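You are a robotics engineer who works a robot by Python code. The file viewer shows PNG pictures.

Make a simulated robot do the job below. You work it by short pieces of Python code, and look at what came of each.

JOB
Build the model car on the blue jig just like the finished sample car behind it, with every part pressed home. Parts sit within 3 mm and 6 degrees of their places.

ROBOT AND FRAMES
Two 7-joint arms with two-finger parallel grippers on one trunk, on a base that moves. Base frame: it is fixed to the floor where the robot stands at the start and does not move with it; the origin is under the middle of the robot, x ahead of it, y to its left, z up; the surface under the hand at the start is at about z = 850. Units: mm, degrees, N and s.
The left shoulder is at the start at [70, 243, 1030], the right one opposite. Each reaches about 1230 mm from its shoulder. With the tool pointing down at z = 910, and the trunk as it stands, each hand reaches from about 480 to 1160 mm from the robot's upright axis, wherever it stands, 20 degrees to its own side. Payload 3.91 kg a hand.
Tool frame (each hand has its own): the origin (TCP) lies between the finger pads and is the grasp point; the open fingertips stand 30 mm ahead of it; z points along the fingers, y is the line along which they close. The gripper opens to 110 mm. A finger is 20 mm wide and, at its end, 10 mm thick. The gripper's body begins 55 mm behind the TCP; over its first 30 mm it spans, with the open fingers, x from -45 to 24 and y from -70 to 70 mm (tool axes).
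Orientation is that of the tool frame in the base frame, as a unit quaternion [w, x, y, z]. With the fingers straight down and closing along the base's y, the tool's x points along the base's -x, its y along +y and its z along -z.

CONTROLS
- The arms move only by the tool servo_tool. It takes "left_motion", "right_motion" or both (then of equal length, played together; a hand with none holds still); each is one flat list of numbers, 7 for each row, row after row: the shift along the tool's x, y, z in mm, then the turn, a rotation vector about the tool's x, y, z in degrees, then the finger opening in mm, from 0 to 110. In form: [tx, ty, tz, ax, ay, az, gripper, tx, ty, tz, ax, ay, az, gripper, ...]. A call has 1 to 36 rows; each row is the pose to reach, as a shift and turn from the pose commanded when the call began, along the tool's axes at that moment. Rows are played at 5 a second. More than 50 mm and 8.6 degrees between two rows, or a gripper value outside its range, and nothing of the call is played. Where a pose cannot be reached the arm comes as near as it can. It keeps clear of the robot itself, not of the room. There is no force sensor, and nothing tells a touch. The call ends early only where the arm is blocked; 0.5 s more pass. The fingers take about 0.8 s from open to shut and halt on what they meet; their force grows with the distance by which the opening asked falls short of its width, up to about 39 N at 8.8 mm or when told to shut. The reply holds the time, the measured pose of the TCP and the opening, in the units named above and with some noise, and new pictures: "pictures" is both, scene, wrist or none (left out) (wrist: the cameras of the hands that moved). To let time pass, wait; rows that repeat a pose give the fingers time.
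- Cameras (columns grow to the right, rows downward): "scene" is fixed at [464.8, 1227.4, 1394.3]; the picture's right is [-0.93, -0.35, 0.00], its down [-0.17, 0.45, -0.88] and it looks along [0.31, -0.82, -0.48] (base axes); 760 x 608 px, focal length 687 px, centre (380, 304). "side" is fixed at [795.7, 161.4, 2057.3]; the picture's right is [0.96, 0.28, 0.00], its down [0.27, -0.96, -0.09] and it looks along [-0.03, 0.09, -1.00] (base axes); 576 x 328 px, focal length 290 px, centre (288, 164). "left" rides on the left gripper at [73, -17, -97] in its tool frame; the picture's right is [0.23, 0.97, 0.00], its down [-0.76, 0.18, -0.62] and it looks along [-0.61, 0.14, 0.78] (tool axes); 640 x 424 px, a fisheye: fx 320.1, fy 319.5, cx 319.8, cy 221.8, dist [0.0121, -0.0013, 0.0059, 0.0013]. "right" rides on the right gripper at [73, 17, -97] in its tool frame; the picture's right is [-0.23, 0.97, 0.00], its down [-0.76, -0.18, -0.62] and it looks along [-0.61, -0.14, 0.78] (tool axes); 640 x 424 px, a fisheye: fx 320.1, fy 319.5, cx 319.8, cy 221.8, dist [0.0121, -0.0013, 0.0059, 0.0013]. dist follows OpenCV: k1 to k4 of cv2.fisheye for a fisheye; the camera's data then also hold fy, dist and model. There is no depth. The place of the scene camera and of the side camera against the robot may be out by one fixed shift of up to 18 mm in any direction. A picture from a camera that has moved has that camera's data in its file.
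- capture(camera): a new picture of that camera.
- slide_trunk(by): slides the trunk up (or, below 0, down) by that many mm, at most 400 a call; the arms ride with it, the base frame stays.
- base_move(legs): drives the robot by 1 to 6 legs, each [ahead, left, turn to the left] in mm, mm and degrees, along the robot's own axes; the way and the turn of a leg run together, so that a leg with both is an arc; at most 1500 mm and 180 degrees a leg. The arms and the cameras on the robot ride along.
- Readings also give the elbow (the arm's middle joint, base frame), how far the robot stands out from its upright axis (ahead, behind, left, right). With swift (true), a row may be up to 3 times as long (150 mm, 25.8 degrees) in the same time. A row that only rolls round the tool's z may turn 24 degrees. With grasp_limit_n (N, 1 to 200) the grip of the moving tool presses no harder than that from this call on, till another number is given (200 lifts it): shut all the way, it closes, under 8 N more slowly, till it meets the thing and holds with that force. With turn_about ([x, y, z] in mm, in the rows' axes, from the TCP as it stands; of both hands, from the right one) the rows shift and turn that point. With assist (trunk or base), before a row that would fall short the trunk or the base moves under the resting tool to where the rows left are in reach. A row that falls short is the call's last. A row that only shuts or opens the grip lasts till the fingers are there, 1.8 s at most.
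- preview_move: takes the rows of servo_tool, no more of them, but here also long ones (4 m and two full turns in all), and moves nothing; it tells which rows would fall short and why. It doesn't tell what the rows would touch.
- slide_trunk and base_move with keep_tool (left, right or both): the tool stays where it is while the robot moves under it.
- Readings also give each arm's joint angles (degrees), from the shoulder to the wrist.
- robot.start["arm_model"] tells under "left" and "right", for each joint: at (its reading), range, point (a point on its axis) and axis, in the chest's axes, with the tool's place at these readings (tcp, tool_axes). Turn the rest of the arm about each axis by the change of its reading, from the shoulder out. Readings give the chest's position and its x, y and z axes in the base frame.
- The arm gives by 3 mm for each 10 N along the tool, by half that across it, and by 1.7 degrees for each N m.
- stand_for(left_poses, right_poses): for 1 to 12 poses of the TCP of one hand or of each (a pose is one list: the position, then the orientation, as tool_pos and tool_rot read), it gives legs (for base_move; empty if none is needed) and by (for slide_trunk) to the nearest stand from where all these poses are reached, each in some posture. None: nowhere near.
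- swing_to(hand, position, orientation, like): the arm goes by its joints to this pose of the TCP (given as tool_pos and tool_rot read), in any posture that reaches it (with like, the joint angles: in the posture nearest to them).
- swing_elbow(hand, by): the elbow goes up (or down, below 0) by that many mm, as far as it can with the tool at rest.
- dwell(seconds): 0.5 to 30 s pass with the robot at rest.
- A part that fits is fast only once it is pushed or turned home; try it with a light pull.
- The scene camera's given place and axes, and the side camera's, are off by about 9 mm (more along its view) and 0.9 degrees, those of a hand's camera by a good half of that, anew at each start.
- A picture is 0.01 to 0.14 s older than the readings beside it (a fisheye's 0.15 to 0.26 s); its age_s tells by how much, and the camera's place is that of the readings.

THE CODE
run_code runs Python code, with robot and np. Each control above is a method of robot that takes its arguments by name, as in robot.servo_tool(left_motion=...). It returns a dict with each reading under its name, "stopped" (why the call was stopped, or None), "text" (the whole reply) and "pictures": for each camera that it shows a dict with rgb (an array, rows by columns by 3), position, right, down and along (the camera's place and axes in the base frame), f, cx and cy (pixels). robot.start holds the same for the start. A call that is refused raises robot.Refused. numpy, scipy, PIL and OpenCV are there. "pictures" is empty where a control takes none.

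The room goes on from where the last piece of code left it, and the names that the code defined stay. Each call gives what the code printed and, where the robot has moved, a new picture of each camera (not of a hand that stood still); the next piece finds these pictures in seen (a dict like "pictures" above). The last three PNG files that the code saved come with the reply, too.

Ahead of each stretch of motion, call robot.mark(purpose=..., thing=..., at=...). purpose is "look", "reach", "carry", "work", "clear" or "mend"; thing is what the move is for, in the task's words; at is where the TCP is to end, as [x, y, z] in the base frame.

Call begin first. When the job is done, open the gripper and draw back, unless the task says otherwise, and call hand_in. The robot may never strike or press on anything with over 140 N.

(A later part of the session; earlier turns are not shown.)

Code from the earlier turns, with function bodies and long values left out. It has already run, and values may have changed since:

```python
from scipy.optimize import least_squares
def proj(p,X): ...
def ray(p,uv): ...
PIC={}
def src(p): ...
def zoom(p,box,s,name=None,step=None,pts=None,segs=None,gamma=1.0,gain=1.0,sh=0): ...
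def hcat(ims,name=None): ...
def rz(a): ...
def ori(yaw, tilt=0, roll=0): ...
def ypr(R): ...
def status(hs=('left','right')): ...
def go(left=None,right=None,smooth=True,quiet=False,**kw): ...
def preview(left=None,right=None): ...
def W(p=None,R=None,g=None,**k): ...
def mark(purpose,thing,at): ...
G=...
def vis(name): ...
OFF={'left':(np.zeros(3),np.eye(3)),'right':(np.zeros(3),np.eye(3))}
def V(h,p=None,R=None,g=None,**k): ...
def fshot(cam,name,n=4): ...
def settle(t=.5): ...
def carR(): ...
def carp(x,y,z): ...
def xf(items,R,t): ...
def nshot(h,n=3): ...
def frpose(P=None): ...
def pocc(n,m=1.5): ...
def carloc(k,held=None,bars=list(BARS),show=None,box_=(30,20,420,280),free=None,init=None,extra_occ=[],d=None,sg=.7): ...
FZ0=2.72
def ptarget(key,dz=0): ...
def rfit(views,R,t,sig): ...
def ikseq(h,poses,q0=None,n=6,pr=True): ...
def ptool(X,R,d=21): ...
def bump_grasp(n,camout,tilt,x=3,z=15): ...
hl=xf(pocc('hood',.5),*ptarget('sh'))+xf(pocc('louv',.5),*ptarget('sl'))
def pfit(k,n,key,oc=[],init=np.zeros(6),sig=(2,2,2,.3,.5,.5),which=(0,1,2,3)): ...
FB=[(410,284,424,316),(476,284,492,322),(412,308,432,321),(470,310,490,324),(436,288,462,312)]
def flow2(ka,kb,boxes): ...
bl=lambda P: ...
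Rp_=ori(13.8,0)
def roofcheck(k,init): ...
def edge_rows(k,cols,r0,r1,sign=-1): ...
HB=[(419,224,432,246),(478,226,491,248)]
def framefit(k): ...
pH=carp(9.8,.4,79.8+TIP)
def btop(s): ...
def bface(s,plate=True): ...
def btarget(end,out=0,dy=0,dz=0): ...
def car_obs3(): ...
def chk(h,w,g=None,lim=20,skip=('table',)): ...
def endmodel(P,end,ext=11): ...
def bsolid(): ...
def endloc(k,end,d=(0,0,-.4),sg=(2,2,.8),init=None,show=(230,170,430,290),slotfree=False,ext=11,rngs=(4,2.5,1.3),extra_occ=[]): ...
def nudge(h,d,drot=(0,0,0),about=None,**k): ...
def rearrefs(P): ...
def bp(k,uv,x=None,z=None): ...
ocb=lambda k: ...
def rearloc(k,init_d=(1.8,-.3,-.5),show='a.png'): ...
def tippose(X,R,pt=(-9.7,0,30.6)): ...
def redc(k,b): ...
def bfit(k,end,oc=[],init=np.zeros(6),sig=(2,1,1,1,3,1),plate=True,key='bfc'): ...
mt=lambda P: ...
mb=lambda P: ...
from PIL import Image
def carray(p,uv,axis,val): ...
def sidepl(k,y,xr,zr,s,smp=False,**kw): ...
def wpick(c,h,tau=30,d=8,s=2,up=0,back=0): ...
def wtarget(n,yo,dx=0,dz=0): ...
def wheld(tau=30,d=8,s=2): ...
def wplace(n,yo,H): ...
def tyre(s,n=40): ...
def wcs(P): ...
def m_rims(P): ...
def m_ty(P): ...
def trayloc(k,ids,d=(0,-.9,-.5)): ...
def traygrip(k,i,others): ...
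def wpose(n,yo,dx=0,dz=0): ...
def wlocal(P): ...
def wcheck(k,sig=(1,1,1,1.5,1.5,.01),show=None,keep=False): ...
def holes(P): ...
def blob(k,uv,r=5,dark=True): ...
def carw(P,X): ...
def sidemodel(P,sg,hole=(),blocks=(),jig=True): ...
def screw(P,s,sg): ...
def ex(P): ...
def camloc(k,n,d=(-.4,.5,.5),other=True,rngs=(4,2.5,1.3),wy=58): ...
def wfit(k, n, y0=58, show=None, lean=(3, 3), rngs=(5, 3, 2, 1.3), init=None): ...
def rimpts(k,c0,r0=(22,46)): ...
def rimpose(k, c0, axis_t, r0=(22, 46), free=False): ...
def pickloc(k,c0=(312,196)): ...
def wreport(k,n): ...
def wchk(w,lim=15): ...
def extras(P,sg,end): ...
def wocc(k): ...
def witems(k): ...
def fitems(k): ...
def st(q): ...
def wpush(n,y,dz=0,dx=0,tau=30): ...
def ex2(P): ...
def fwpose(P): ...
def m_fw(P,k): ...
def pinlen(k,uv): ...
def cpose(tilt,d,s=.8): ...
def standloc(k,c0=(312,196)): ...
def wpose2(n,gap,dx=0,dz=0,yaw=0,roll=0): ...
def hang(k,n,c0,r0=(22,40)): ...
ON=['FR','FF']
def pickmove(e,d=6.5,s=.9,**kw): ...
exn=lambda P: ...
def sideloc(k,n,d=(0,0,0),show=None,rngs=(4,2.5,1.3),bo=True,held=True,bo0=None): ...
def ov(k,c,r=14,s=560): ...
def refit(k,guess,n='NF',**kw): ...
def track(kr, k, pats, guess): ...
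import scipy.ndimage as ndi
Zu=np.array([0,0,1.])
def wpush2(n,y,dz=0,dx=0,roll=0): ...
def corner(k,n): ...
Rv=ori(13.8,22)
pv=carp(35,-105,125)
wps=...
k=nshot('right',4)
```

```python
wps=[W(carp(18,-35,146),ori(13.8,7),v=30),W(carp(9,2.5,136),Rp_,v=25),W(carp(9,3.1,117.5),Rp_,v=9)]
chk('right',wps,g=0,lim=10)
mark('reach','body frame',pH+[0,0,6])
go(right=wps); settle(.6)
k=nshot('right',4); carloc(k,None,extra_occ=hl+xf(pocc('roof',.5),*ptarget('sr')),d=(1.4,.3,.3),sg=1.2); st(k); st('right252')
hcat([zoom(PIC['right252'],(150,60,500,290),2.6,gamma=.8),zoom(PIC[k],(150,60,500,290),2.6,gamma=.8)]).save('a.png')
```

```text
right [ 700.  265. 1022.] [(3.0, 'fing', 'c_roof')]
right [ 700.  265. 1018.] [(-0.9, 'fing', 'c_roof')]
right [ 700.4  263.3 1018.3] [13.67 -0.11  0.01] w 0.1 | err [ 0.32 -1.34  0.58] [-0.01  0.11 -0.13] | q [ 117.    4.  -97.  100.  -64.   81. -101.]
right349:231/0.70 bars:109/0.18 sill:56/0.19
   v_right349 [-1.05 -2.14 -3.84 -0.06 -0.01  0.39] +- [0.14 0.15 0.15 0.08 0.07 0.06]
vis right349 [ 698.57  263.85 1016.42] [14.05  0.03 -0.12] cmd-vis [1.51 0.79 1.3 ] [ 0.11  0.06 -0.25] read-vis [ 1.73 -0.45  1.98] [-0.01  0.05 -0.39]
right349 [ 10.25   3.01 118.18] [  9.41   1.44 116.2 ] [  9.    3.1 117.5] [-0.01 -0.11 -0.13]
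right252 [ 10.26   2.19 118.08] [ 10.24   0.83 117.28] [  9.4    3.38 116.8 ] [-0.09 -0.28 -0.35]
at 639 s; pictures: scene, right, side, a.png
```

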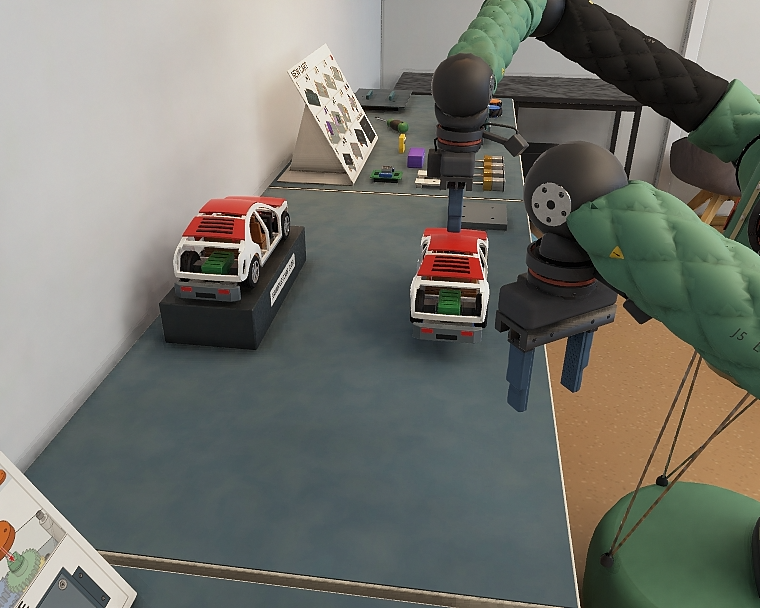

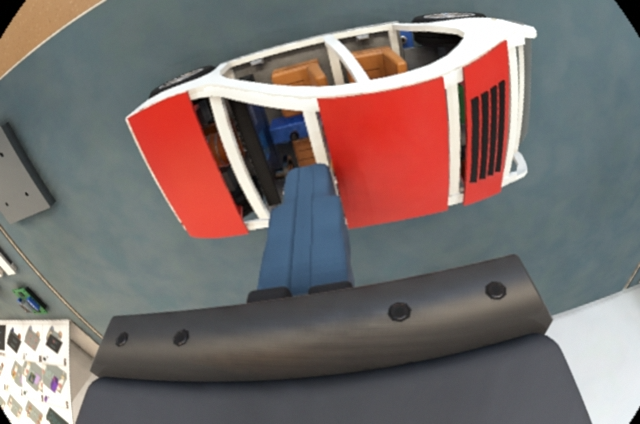

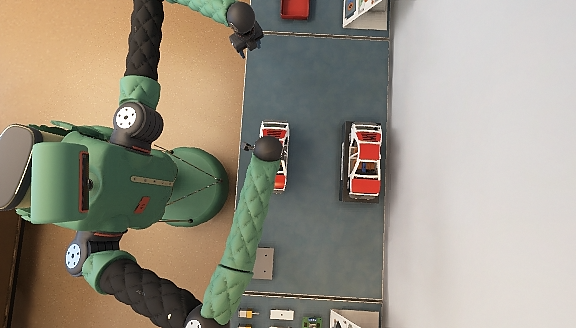

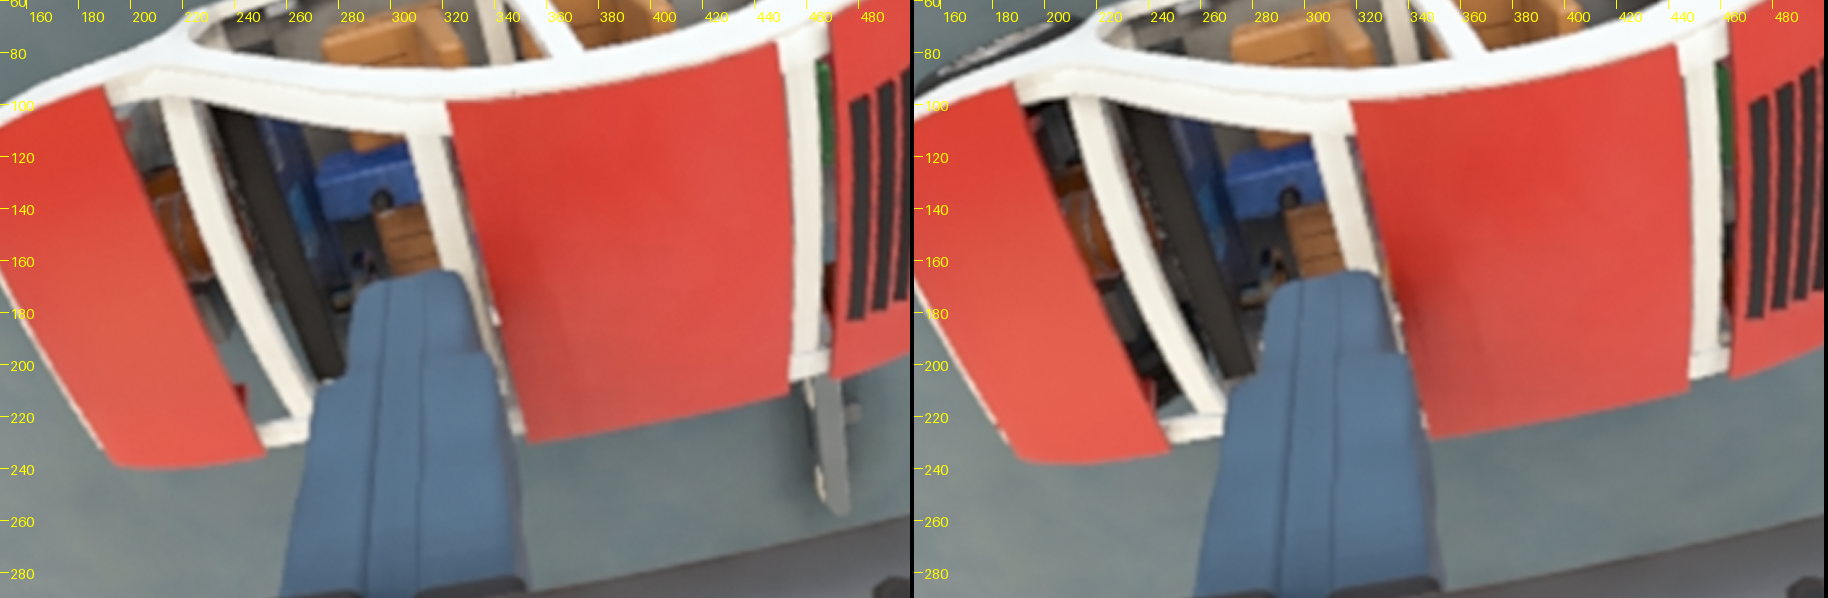

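```python
def dflow(ka,kb,items):
    for nm,box,z in items:
        pa,pb=PIC[ka],PIC[kb]; A=src(pa).mean(2).astype(np.float32); B=src(pb).mean(2).astype(np.float32)
        x0,y0,x1,y1=box; uu,vv=np.meshgrid(np.arange(x0,x1,1.),np.arange(y0,y1,1.)); uv=np.c_[uu.ravel(),vv.ravel()]
        D=ray(pa,uv); zz=carp(0,0,z)[2]; X=pa['position']+D*((zz-pa['position'][2])/D[:,2])[:,None]
        def smp(I,uv): return ndi.map_coordinates(I,[uv[:,1]-.5,uv[:,0]-.5],order=1,mode='nearest')
        def nz(a): a=a-a.mean(); return a/(a.std()+1e-6)
        x=np.zeros(2)
        for sg in(2.5,1.2,.7):
            A_=ndi.gaussian_filter(A,sg); B_=ndi.gaussian_filter(B,sg); t=nz(smp(A_,uv))
            f=lambda x:nz(smp(B_,proj(pb,X+carR()@[x[0],x[1],0])))-t
            x=least_squares(f,x,jac=lambda x:np.array([(f(x+d)-f(x-d))/.2 for d in np.eye(2)*.1]).T).x
        print(nm,x.round(2),'ncc %.3f'%(1-(f(x)**2).mean()/2))
IT=[('roof FN corner',(300,88,335,118),82),('roof RN corner',(438,66,470,92),82),('roof RF corner',(445,190,462,212),82),('hood RN corner',(180,84,222,108),58),('hood RF',(238,218,262,238),58),
    ('console',(272,116,304,148),20),('seat',(272,64,330,80),15),('bench',(365,48,408,66),20),('dash',(235,110,270,160),45)]
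dflow('right252',k,IT); print(); dflow('right254',k,[(n,b,z) for n,b,z in [('console',(272,112,304,142),20),('roof FN',(298,84,332,112),82),('roof RN',(428,62,460,88),82)]])
```

```text
roof FN corner [ 0.85 -0.32] ncc 0.997
roof RN corner [ 2.32 -0.25] ncc 0.996
roof RF corner [ 2.29 -1.79] ncc 0.975
hood RN corner [-0.11  0.06] ncc 0.965
hood RF [-0.6  -1.69] ncc 0.983
console [-0.37 -0.51] ncc 0.965
seat [ 0.17 -0.18] ncc 0.963
bench [ 1.71 -0.49] ncc 0.935
dash [-0.04 -0.67] ncc 0.994

console [-0.08 -0.73] ncc 0.972
roof FN [ 0.9  -0.14] ncc 0.995
roof RN [ 2.47 -0.41] ncc 0.993
at 639 s; pictures: none, as the robot has not moved
```

```python
def mk(it): return [((b[0]+b[2])/2,(b[1]+b[3])/2,(b[2]-b[0])/2,(b[3]-b[1])/2,carp(0,0,z),Zu) for n,b,z in it]
g0=PIC[k]['tp']-[1.4,.3,.3]
track('right252',k,mk(IT[5:]),g0); st(k)
track('right252',k,mk(IT[:5]),g0); st(k); dflow('right252',k,IT)
```

```text
vis right349 [ 698.22  264.38 1019.38] [13.72 -0.09 -0.17] cmd-vis [ 1.86  0.26 -1.65] [ 0.18 -0.05  0.08] read-vis [ 2.08 -0.98 -0.98] [ 0.07 -0.06 -0.05]
ncc [0.958, 0.954, 0.913, 0.984] +- [0.2  0.19 0.16 0.11 0.11 0.06]
right349 [ 10.25   3.01 118.18] [  8.8    1.23 119.16] [  9.    3.1 117.5] [-0.01 -0.11 -0.13]
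vis right349 [ 697.63  264.87 1019.55] [14.02  0.09 -0.23] cmd-vis [ 2.45 -0.24 -1.83] [ 0.2   0.14 -0.22] read-vis [ 2.67 -1.47 -1.15] [ 0.08  0.13 -0.35]
ncc [0.998, 0.996, 0.967, 0.968, 0.985] +- [0.07 0.07 0.08 0.06 0.06 0.04]
right349 [ 10.25   3.01 118.18] [  8.19   0.78 119.33] [  9.    3.1 117.5] [-0.01 -0.11 -0.13]
roof FN corner [-0.03 -0.02] ncc 0.999
roof RN corner [0.03 0.06] ncc 0.996
roof RF corner [0.11 0.13] ncc 0.976
hood RN corner [ 0.11 -0.08] ncc 0.968
hood RF [-0.21  0.06] ncc 0.986
console [-0.79  0.08] ncc 0.959
seat [-0.67 -0.18] ncc 0.965
bench [ 0.08 -0.47] ncc 0.937
dash [ 0.04 -0.11] ncc 0.993
at 639 s; pictures: none, as the robot has not moved
```

```python
mark('work','body frame',pH)
go(right=[W(carp(10.8,3.1,114.5),Rp_,v=2.5),W(carp(10.8,3.1,112),Rp_,v=2.5)]); settle(.6)
k=nshot('right',4); track('right252',k,mk(IT[:5]),carp(10,.8,113.5)); st(k); st('right253')
hcat([zoom(PIC['right253'],(250,80,400,240),5,gamma=.8),zoom(PIC[k],(250,80,400,240),5,gamma=.8)]).save('a.png')
```

```text
right [ 698.2  263.3 1013.4] [13.67 -0.01 -0.11] w 0.1 | err [-2.32  0.41  1.18] [-0.11 -0.01 -0.13] | q [ 117.    4.  -97.  100.  -64.   80. -101.]
vis right350 [ 697.42  262.9  1014.08] [14.07  0.12 -0.24] cmd-vis [ 3.1  -0.02 -1.86] [ 0.2   0.18 -0.27] read-vis [ 0.88  0.2  -0.58] [ 0.09  0.16 -0.4 ]
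ncc [0.998, 0.997, 0.965, 0.968, 0.978] +- [0.06 0.07 0.08 0.06 0.06 0.04]
right350 [ 10.07   1.   113.28] [ 10.05   0.1  113.86] [ 10.8   3.1 112. ] [-0.01 -0.11 -0.13]
right253 [ 10.5    1.92 110.98] [  9.97   0.51 111.5 ] [ 8.69  3.07 95.3 ] [ 0.09  0.27 -0.36]
at 641 s; pictures: scene, right, side, a.png
```

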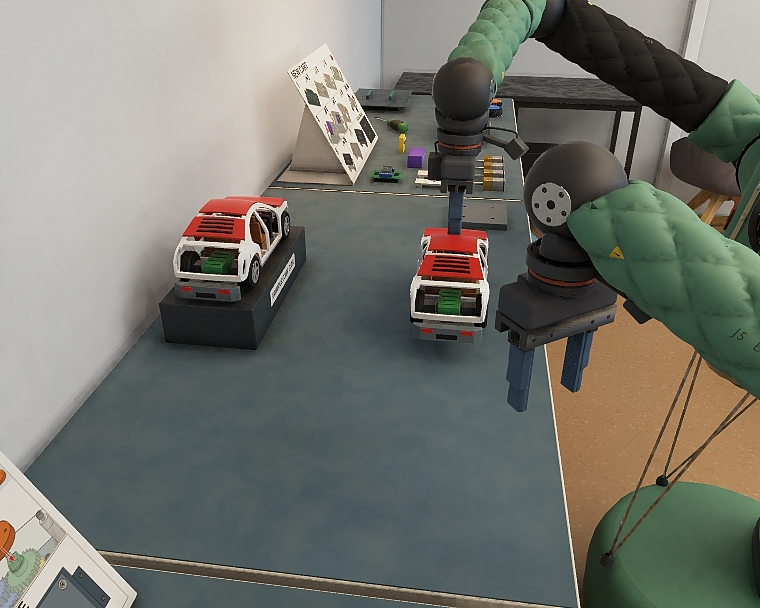

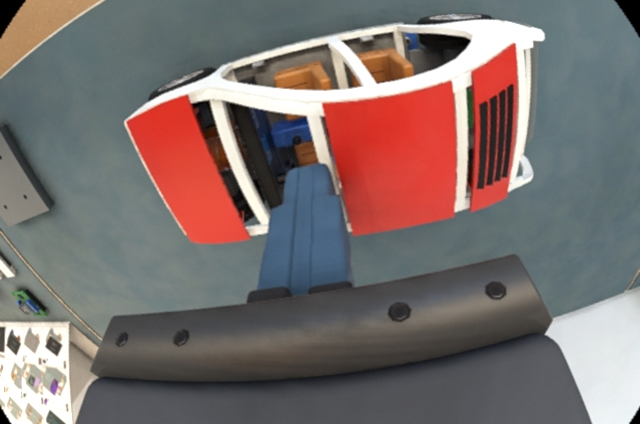

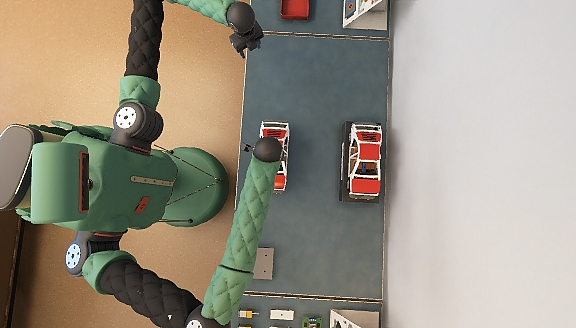

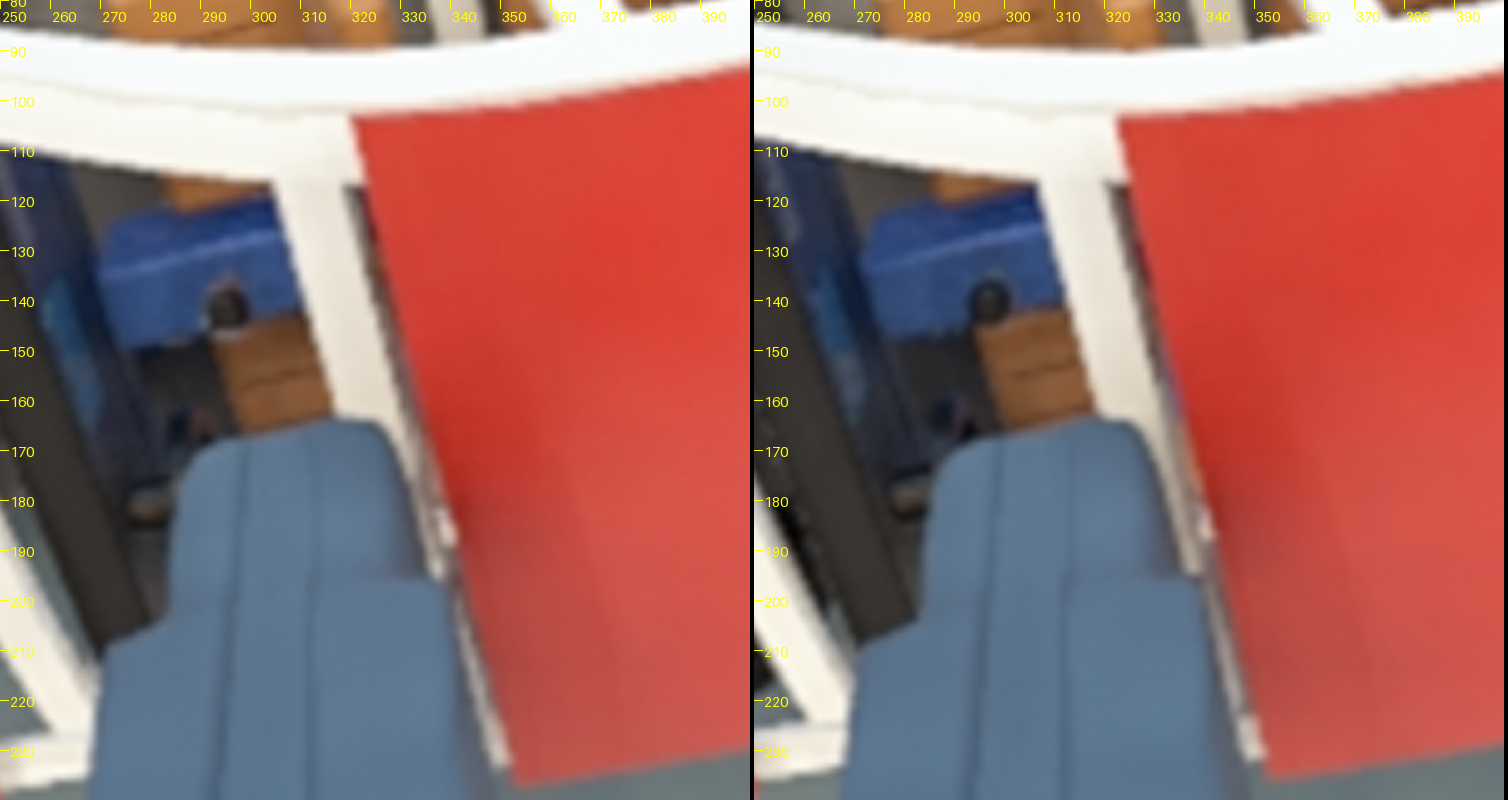

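```python
fshot('scene','scene108',4)
go(right=[W(carp(10.2,3.2,95.3),Rp_,v=2.5),W(n=3)]); settle(.6)
k=nshot('right',4); track('right252',k,mk(IT[:5]),carp(10,.5,111.5)); st(k); dflow('right252',k,IT[5:])
fshot('scene','scene109',4); flow2('scene56','scene109',FB[:4]+HB); print(); flow2('scene108','scene109',FB[:4]+HB)
```

```text
right [ 699.4  262.6 1010.9] [13.67 -0.05  0.58] w 0.1 | err [-1.08 -0.89 15.38] [ 0.55  0.18 -0.13] | q [ 117.    4.  -98.  100.  -64.   80. -101.]
vis right351 [ 698.24  262.46 1011.66] [14.08  0.1   0.51] cmd-vis [  2.24   1.03 -16.14] [-0.52 -0.03 -0.28] read-vis [ 1.16  0.14 -0.76] [ 0.04  0.15 -0.42]
ncc [0.997, 0.997, 0.966, 0.967, 0.987] +- [0.06 0.07 0.08 0.06 0.06 0.04]
right351 [ 10.81   1.95 110.68] [ 10.67   0.79 111.44] [10.2  3.2 95.3] [-0.05  0.58 -0.13]
console [-0.33  0.7 ] ncc 0.953
seat [-0.62  0.64] ncc 0.956
bench [-0.04 -0.06] ncc 0.936
dash [-0.05 -0.12] ncc 0.997
(410, 284) [-0.15  0.08] 0.951
(476, 284) [0.03 0.07] 0.928
(412, 308) [-0.05 -0.06] 0.993
(470, 310) [-0.19 -0.01] 0.953
(419, 224) [ 0.13 -0.22] 0.947
(478, 226) [ 0.   -0.02] 0.993

(410, 284) [0.4  0.21] 0.988
(476, 284) [0.4  0.28] 0.986
(412, 308) [0.27 0.2 ] 0.985
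(470, 310) [0.39 0.3 ] 0.976
(419, 224) [0.27 0.27] 0.946
(478, 226) [0.47 0.15] 0.973
at 644 s; pictures: scene, side
```

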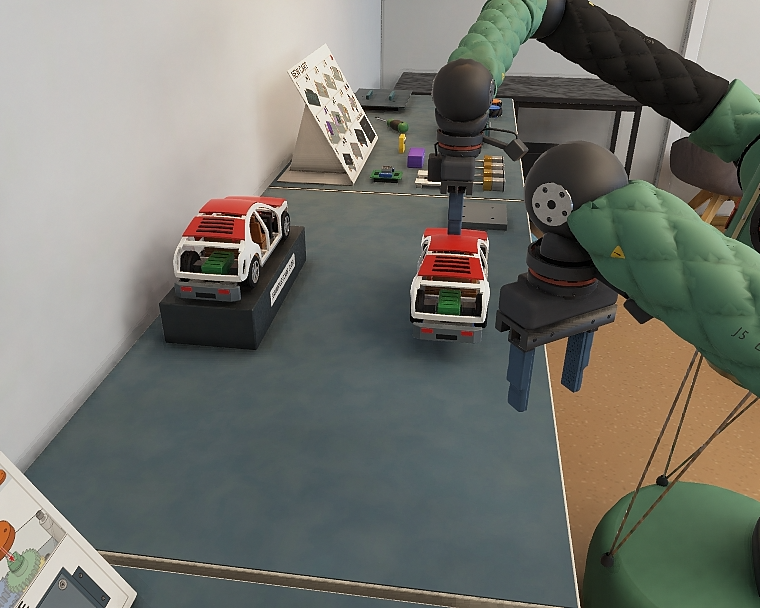

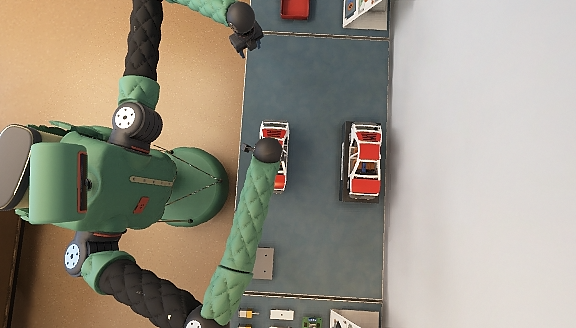

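```python
mark('clear','body frame',carp(10,3,132))
go(right=[W(carp(10.3,3.1,113),Rp_,v=5),W(carp(10.3,3.1,131),Rp_,v=12)]); settle(.8)
k=nshot('right',4); track('right252',k,mk(IT[:5]),carp(10,.5,132)); st(k); dflow('right252',k,IT[5:])
fshot('scene','scene110',6); flow2('scene56','scene110',FB[:4]+HB); print(); flow2('scene108','scene110',FB[:4]+HB); print(); flow2('scene109','scene110',FB[:4]+HB); print(); flow2('scene54','scene110',FB[:4]+HB)
```

```text
right [ 700.1  262.3 1032.8] [13.67 -0.01 -0.11] w 0.1 | err [-0.29 -1.08  1.58] [-0.11 -0.01 -0.13] | q [ 118.    4.  -96.   99.  -63.   82. -102.]
vis right352 [ 699.09  262.37 1032.86] [14.03  0.02  0.06] cmd-vis [ 1.3   1.01 -1.63] [-0.06  0.   -0.23] read-vis [ 0.81 -0.17 -0.26] [-0.17 -0.01 -0.36]
ncc [0.995, 0.993, 0.967, 0.968, 0.976] +- [0.09 0.09 0.1  0.07 0.07 0.04]
right352 [ 11.33   2.35 132.38] [ 10.97   1.6  132.63] [ 10.3   3.1 131. ] [-0.01 -0.11 -0.13]
console [-0.57  0.31] ncc 0.969
seat [-1.13  0.14] ncc 0.937
bench [-0.53 -0.02] ncc 0.964
dash [-0.46  0.05] ncc 0.997
(410, 284) [-0.14  0.02] 0.95
(476, 284) [0.01 0.1 ] 0.929
(412, 308) [ 0.   -0.12] 0.993
(470, 310) [-0.18 -0.05] 0.952
(419, 224) [ 0.14 -0.2 ] 0.961
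(478, 226) [-0.   -0.06] 0.993

(410, 284) [0.41 0.14] 0.99
(476, 284) [0.4  0.25] 0.985
(412, 308) [0.3  0.16] 0.988
(470, 310) [0.4 0.3] 0.977
(419, 224) [0.26 0.31] 0.937
(478, 226) [0.49 0.13] 0.977

(410, 284) [ 0.03 -0.09] 0.998
(476, 284) [ 0.   -0.01] 1.0
(412, 308) [ 0.04 -0.07] 0.998
(470, 310) [ 0.01 -0.01] 1.0
(419, 224) [-0.03  0.08] 0.997
(478, 226) [-0.03 -0.04] 0.999

(410, 284) [-0.03  0.52] 0.919
(476, 284) [0.02 0.85] 0.924
(412, 308) [-0.01  0.36] 0.983
(470, 310) [-0.16  0.63] 0.929
(419, 224) [0.17 0.5 ] 0.94
(478, 226) [-0.06  0.29] 0.963
at 646 s; pictures: scene, right, side
```

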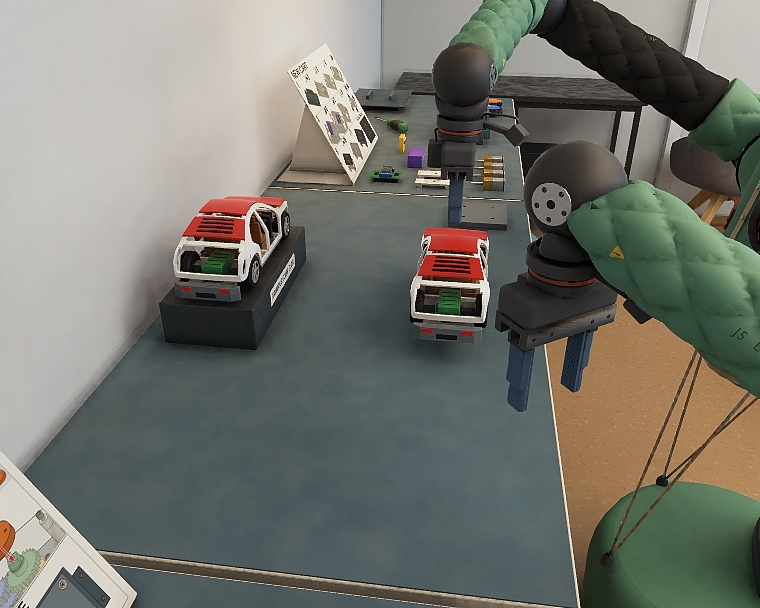

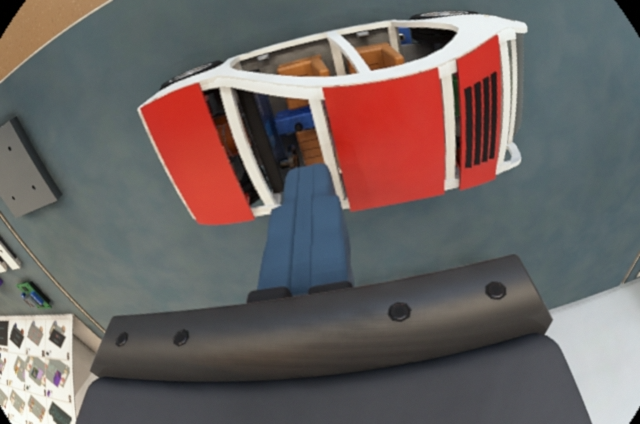

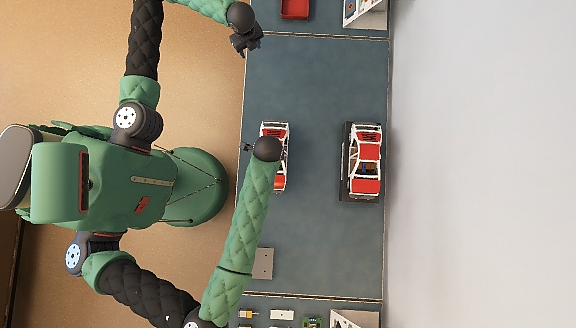

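```python
its=pfit(k,'roof','sr',init=[1,.7,0,0,0,0],sig=(3,1.5,1.5,1,2,2)); its+=pfit(k,'hood','sh')+pfit(k,'louv','sl',init=[0,-.3,2,0,0,0])
print('earlier:'); pfit('right254','roof','sr',init=[1,.7,0,0,0,0],sig=(3,1.5,1.5,1,2,2)); pfit('right254','hood','sh'); pfit('right254','louv','sl',init=[0,-.3,2,0,0,0])
s=PIC['scene110']; hcat([zoom(s,(155,185,315,315),6,gamma=.8,sh=1),zoom(s,(385,215,520,350),5.78,gamma=.8,sh=1)]).save('a.png')
d=fshot('side','side111',8); zoom(d,(235,105,405,215),9,'b.png',gamma=.9)
hcat([zoom(PIC['right254'],(120,0,550,250),2.2,gamma=.8),zoom(PIC[k],(120,0,550,250),2.2,gamma=.8)]).save('c.png')
```

```text
roof:156/0.14
   pf [ 0.51  0.87 -0.45 -0.35  0.3  -0.15] +- [0.09 0.14 0.25 0.22 0.44 0.13]
hood:141/0.27
   pf [ 0.14  0.3  -1.38  0.32  0.19 -0.27] +- [0.26 0.18 0.42 0.24 0.25 0.16]
louv:128/0.36
   pf [-0.51 -0.32  2.56 -0.25  1.73 -0.05] +- [0.29 0.25 0.5  0.25 0.22 0.16]
earlier:
roof:155/0.16
   pf [ 0.63  0.78 -0.15 -0.2   0.35 -0.26] +- [0.08 0.14 0.24 0.21 0.47 0.13]
hood:140/0.28
   pf [ 0.3  -0.23 -0.5   0.36  0.   -0.37] +- [0.29 0.19 0.44 0.24 0.25 0.17]
louv:128/0.28
   pf [-0.3  -0.33  2.85 -0.28  1.52 -0.2 ] +- [0.28 0.25 0.49 0.24 0.21 0.15]
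at 646 s; pictures: a.png, b.png, c.png
```

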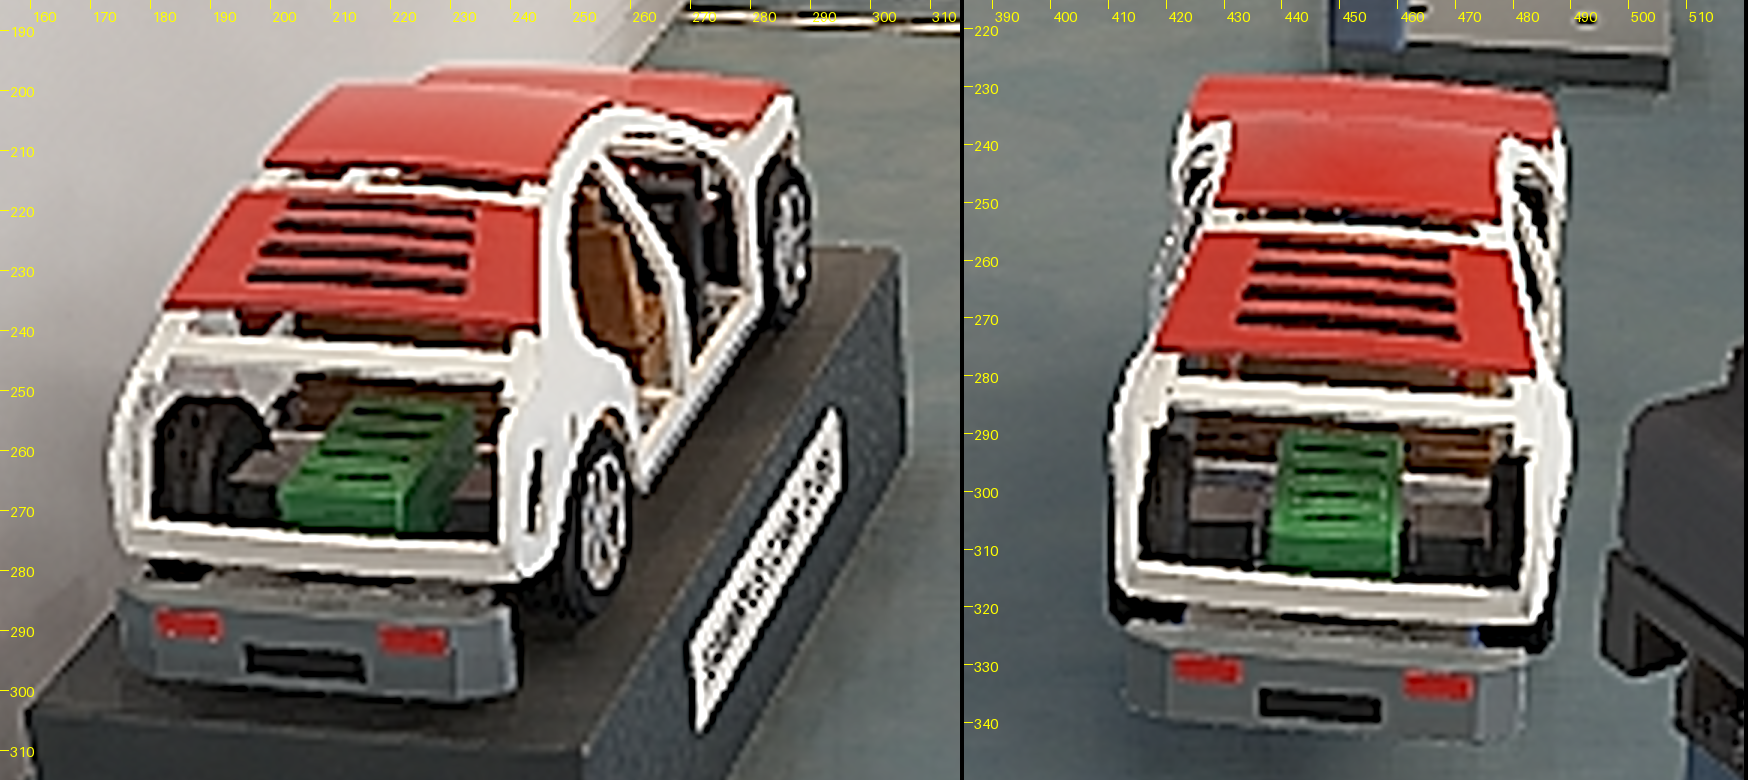

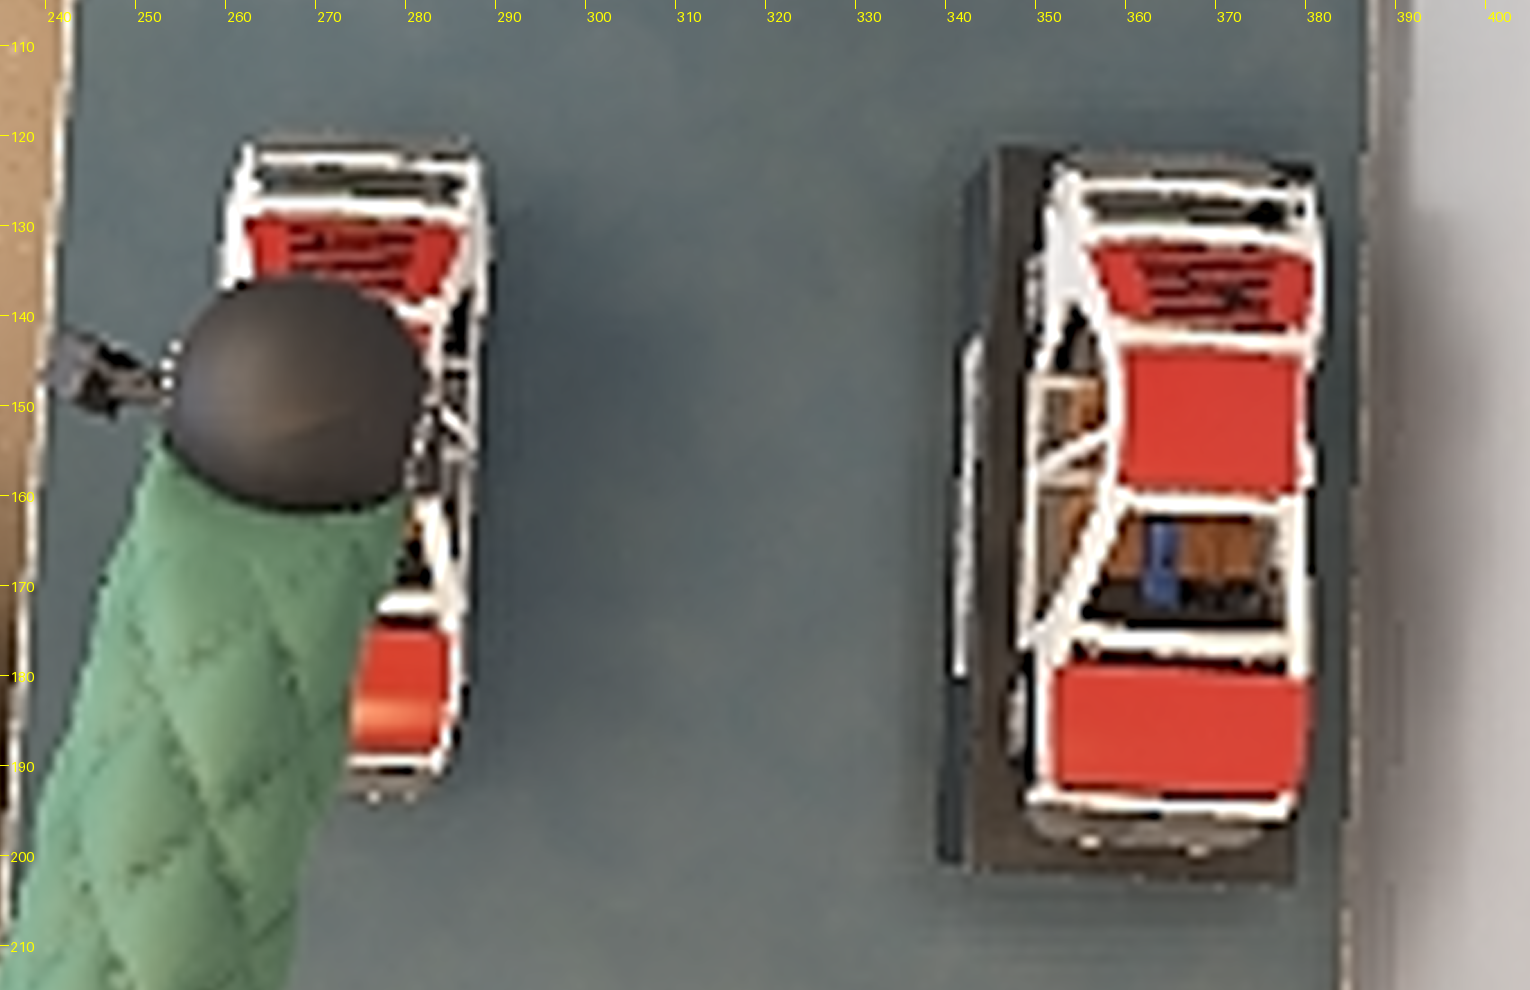

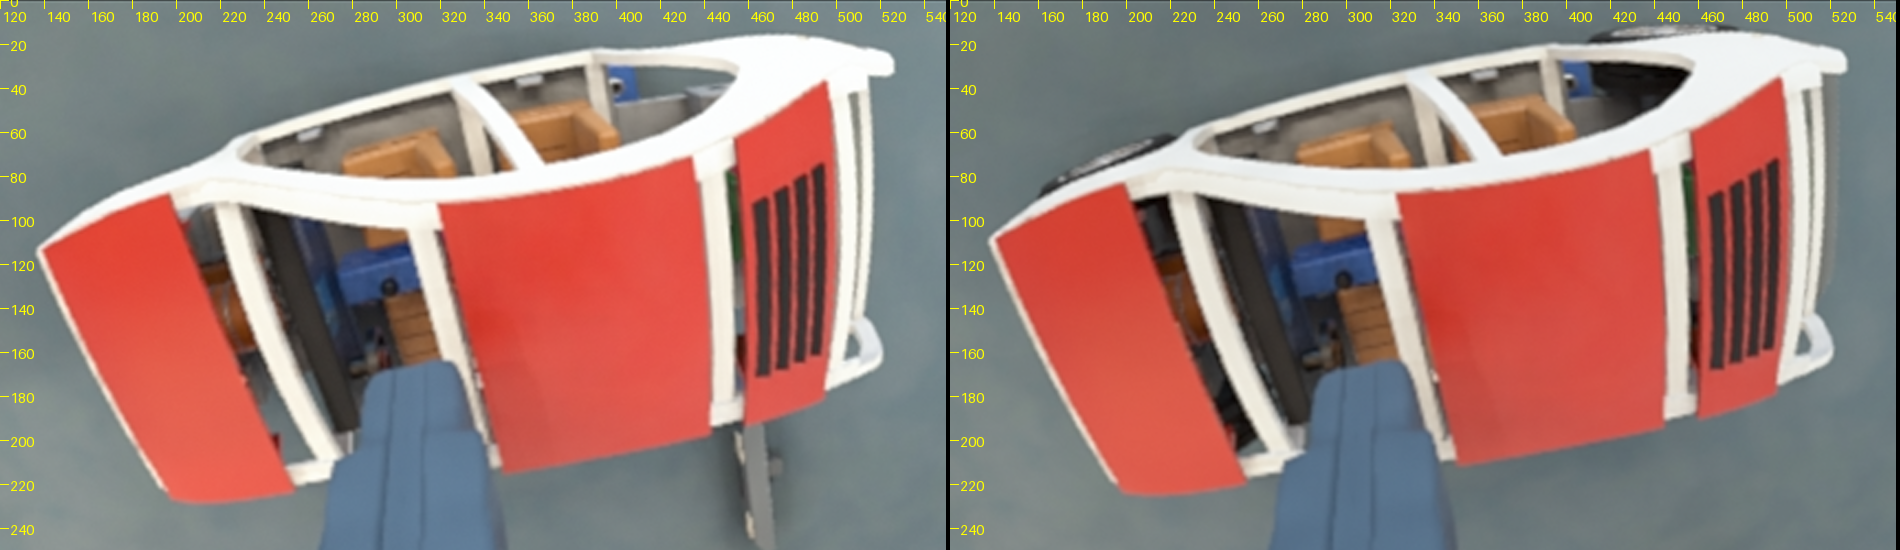

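```python
s=PIC['scene110']; Rs=rz(G['smp'][3]); ts=G['smp'][:3]; Rc,tc=carR(),G['car'][:3]
print(G['louv_s'],G['pth'],G['frc'],FZ0)
def prof(Rr,tt,X0,X1,ys):
    n=260; out=[]
    for y in ys:
        X=np.linspace(X0,X1,n); X[:,1]=y; uv=proj(s,X@Rr.T+tt)
        out.append(np.stack([ndi.map_coordinates(src(s)[...,c].astype(float),[uv[:,1]-.5,uv[:,0]-.5],order=3) for c in range(3)],1))
    return np.array(out)
Rf,tf=frpose(); 
# plane of the rear deck, from behind the rear bar to the roof
A=np.array([-128.,0,44]); B=np.array([-55.,0,88]); ys=np.linspace(62,-62,400)
ims=[Image.fromarray(np.clip(prof(Rr,tt,B,A,ys).transpose(1,0,2),0,255).astype(np.uint8)).resize((800,520)) for Rr,tt in[(Rs,ts),(Rc,tc)]]
hcat(ims).save('a.png')
for nm,(Rr,tt) in dict(smp=(Rs,ts),car=(Rc,tc)).items():
    P=prof(Rr,tt,B,A,np.linspace(-32,-26,5).tolist()+np.linspace(26,32,5).tolist()).mean(0); L=np.linalg.norm(A-B); u=np.linspace(0,L,260)
    rd=P[:,0]-P[:,1]; wh=P[:,1:].mean(1)
    def cross(a,th): i=np.where(np.diff(np.sign(a-th))!=0)[0]; return (u[i]+(th-a[i])/(a[i+1]-a[i])*(u[1]-u[0])).round(1)
    print(nm,'red',cross(rd,rd.max()/2),'white',cross(wh,150))
```

```text
[32.42 47.81 43.19 39.07  9.88 19.74 27.82  1.77] [1.69] [-0.49  0.43  1.97 -0.01  0.01  0.13] 2.72
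smp red [ 9.3 16.1 54.5] white [13.5 15.8 61.2 69.9]
car red [ 9.2 16.5 54.6] white [13.7 16.2 61.5 69.6]
at 646 s; pictures: a.png
```

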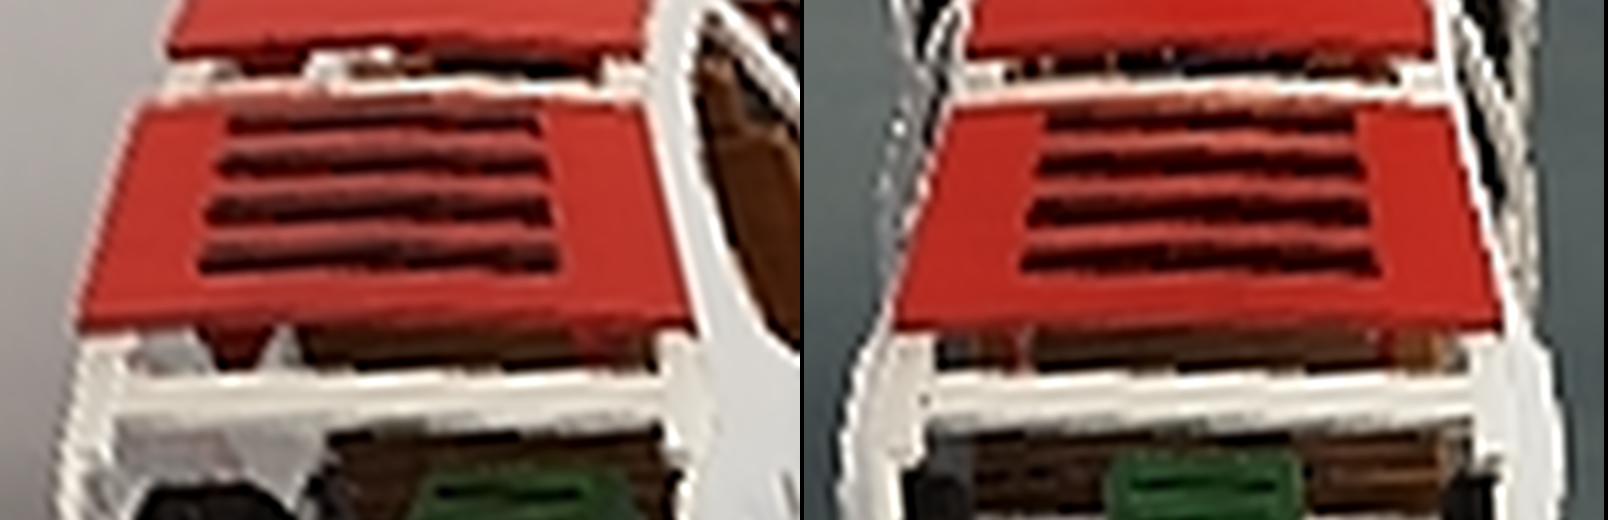

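```python
pe=carp(45,-175,150); wps=[W(carp(14,-15,155),ori(13.8,3),g=15,v=28),W(pe,ori(13.8,24),g=70,v=36)]
chk('right',wps,lim=18); preview(right=wps)
mark('clear','model car',pe)
go(right=wps,grasp_limit_n=200); settle(1.0); status()
k=nshot('right',6); zoom(PIC[k],(170,30,560,280),4.4,'a.png',gamma=.75)
s=fshot('scene','scene112',6); flow2('scene56','scene112',FB[:4]+HB); print()
WB=[(413,286,428,314),(408,314,426,326),(414,326,482,344),(436,288,462,314)]
for q in['scene98','scene107']: flow2(q,'scene112',WB); print()
print('sample'); flow2([q for q in PIC if q.startswith('scene')][0],'scene112',[(172,200,250,300),(245,200,292,290)]); flow2('scene56','scene112',[(172,200,250,300),(245,200,292,290)])
d=fshot('side','side113',8); zoom(d,(235,105,405,215),9,'b.png',gamma=.9)
```

```text
right every row is in reach
right [ 533.9  184.4 1049.5] [13.62 24.07  0.03] w 69.8 | err [-1.79 -2.81 -0.65] [ 0.05 -0.06 -0.17] | q [133.   9. -94. 129. -78.  72. -74.]
left [ 497.8  640.1 1011.9] [-40.24  -0.04   0.11] w 60.0 | err [-2.2  0.1  1.9] [ 0.11 -0.04 -0.24] | q [ 102.  109.  -76.  128.  103. -112.  -19.]
right [ 534.   184.1 1050. ] [13.59 23.97  0.17] w 69.8 | err [-1.69 -3.11 -0.15] [ 0.14  0.06 -0.14] | q [133.   9. -94. 129. -78.  73. -74.]
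(410, 284) [-0.17  0.03] 0.952
(476, 284) [0.01 0.09] 0.925
(412, 308) [ 0.02 -0.1 ] 0.993
(470, 310) [-0.2  -0.03] 0.953
(419, 224) [ 0.17 -0.2 ] 0.964
(478, 226) [-0.02  0.02] 0.99

(413, 286) [0.05 0.01] 0.996
(408, 314) [ 0.02 -0.01] 0.997
(414, 326) [ 0.01 -0.03] 0.985
(436, 288) [-0.1  -0.09] 0.941

(413, 286) [0.38 0.11] 0.992
(408, 314) [0.17 0.04] 0.993
(414, 326) [-0.01 -0.  ] 1.0
(436, 288) [-0.04  0.03] 0.993

sample
(172, 200) [-0.02  0.01] 0.997
(245, 200) [ 0.   -0.03] 0.999
(172, 200) [ 0.02 -0.01] 0.999
(245, 200) [0.01 0.  ] 0.997
at 649 s; pictures: scene, right, side, a.png, b.png
```

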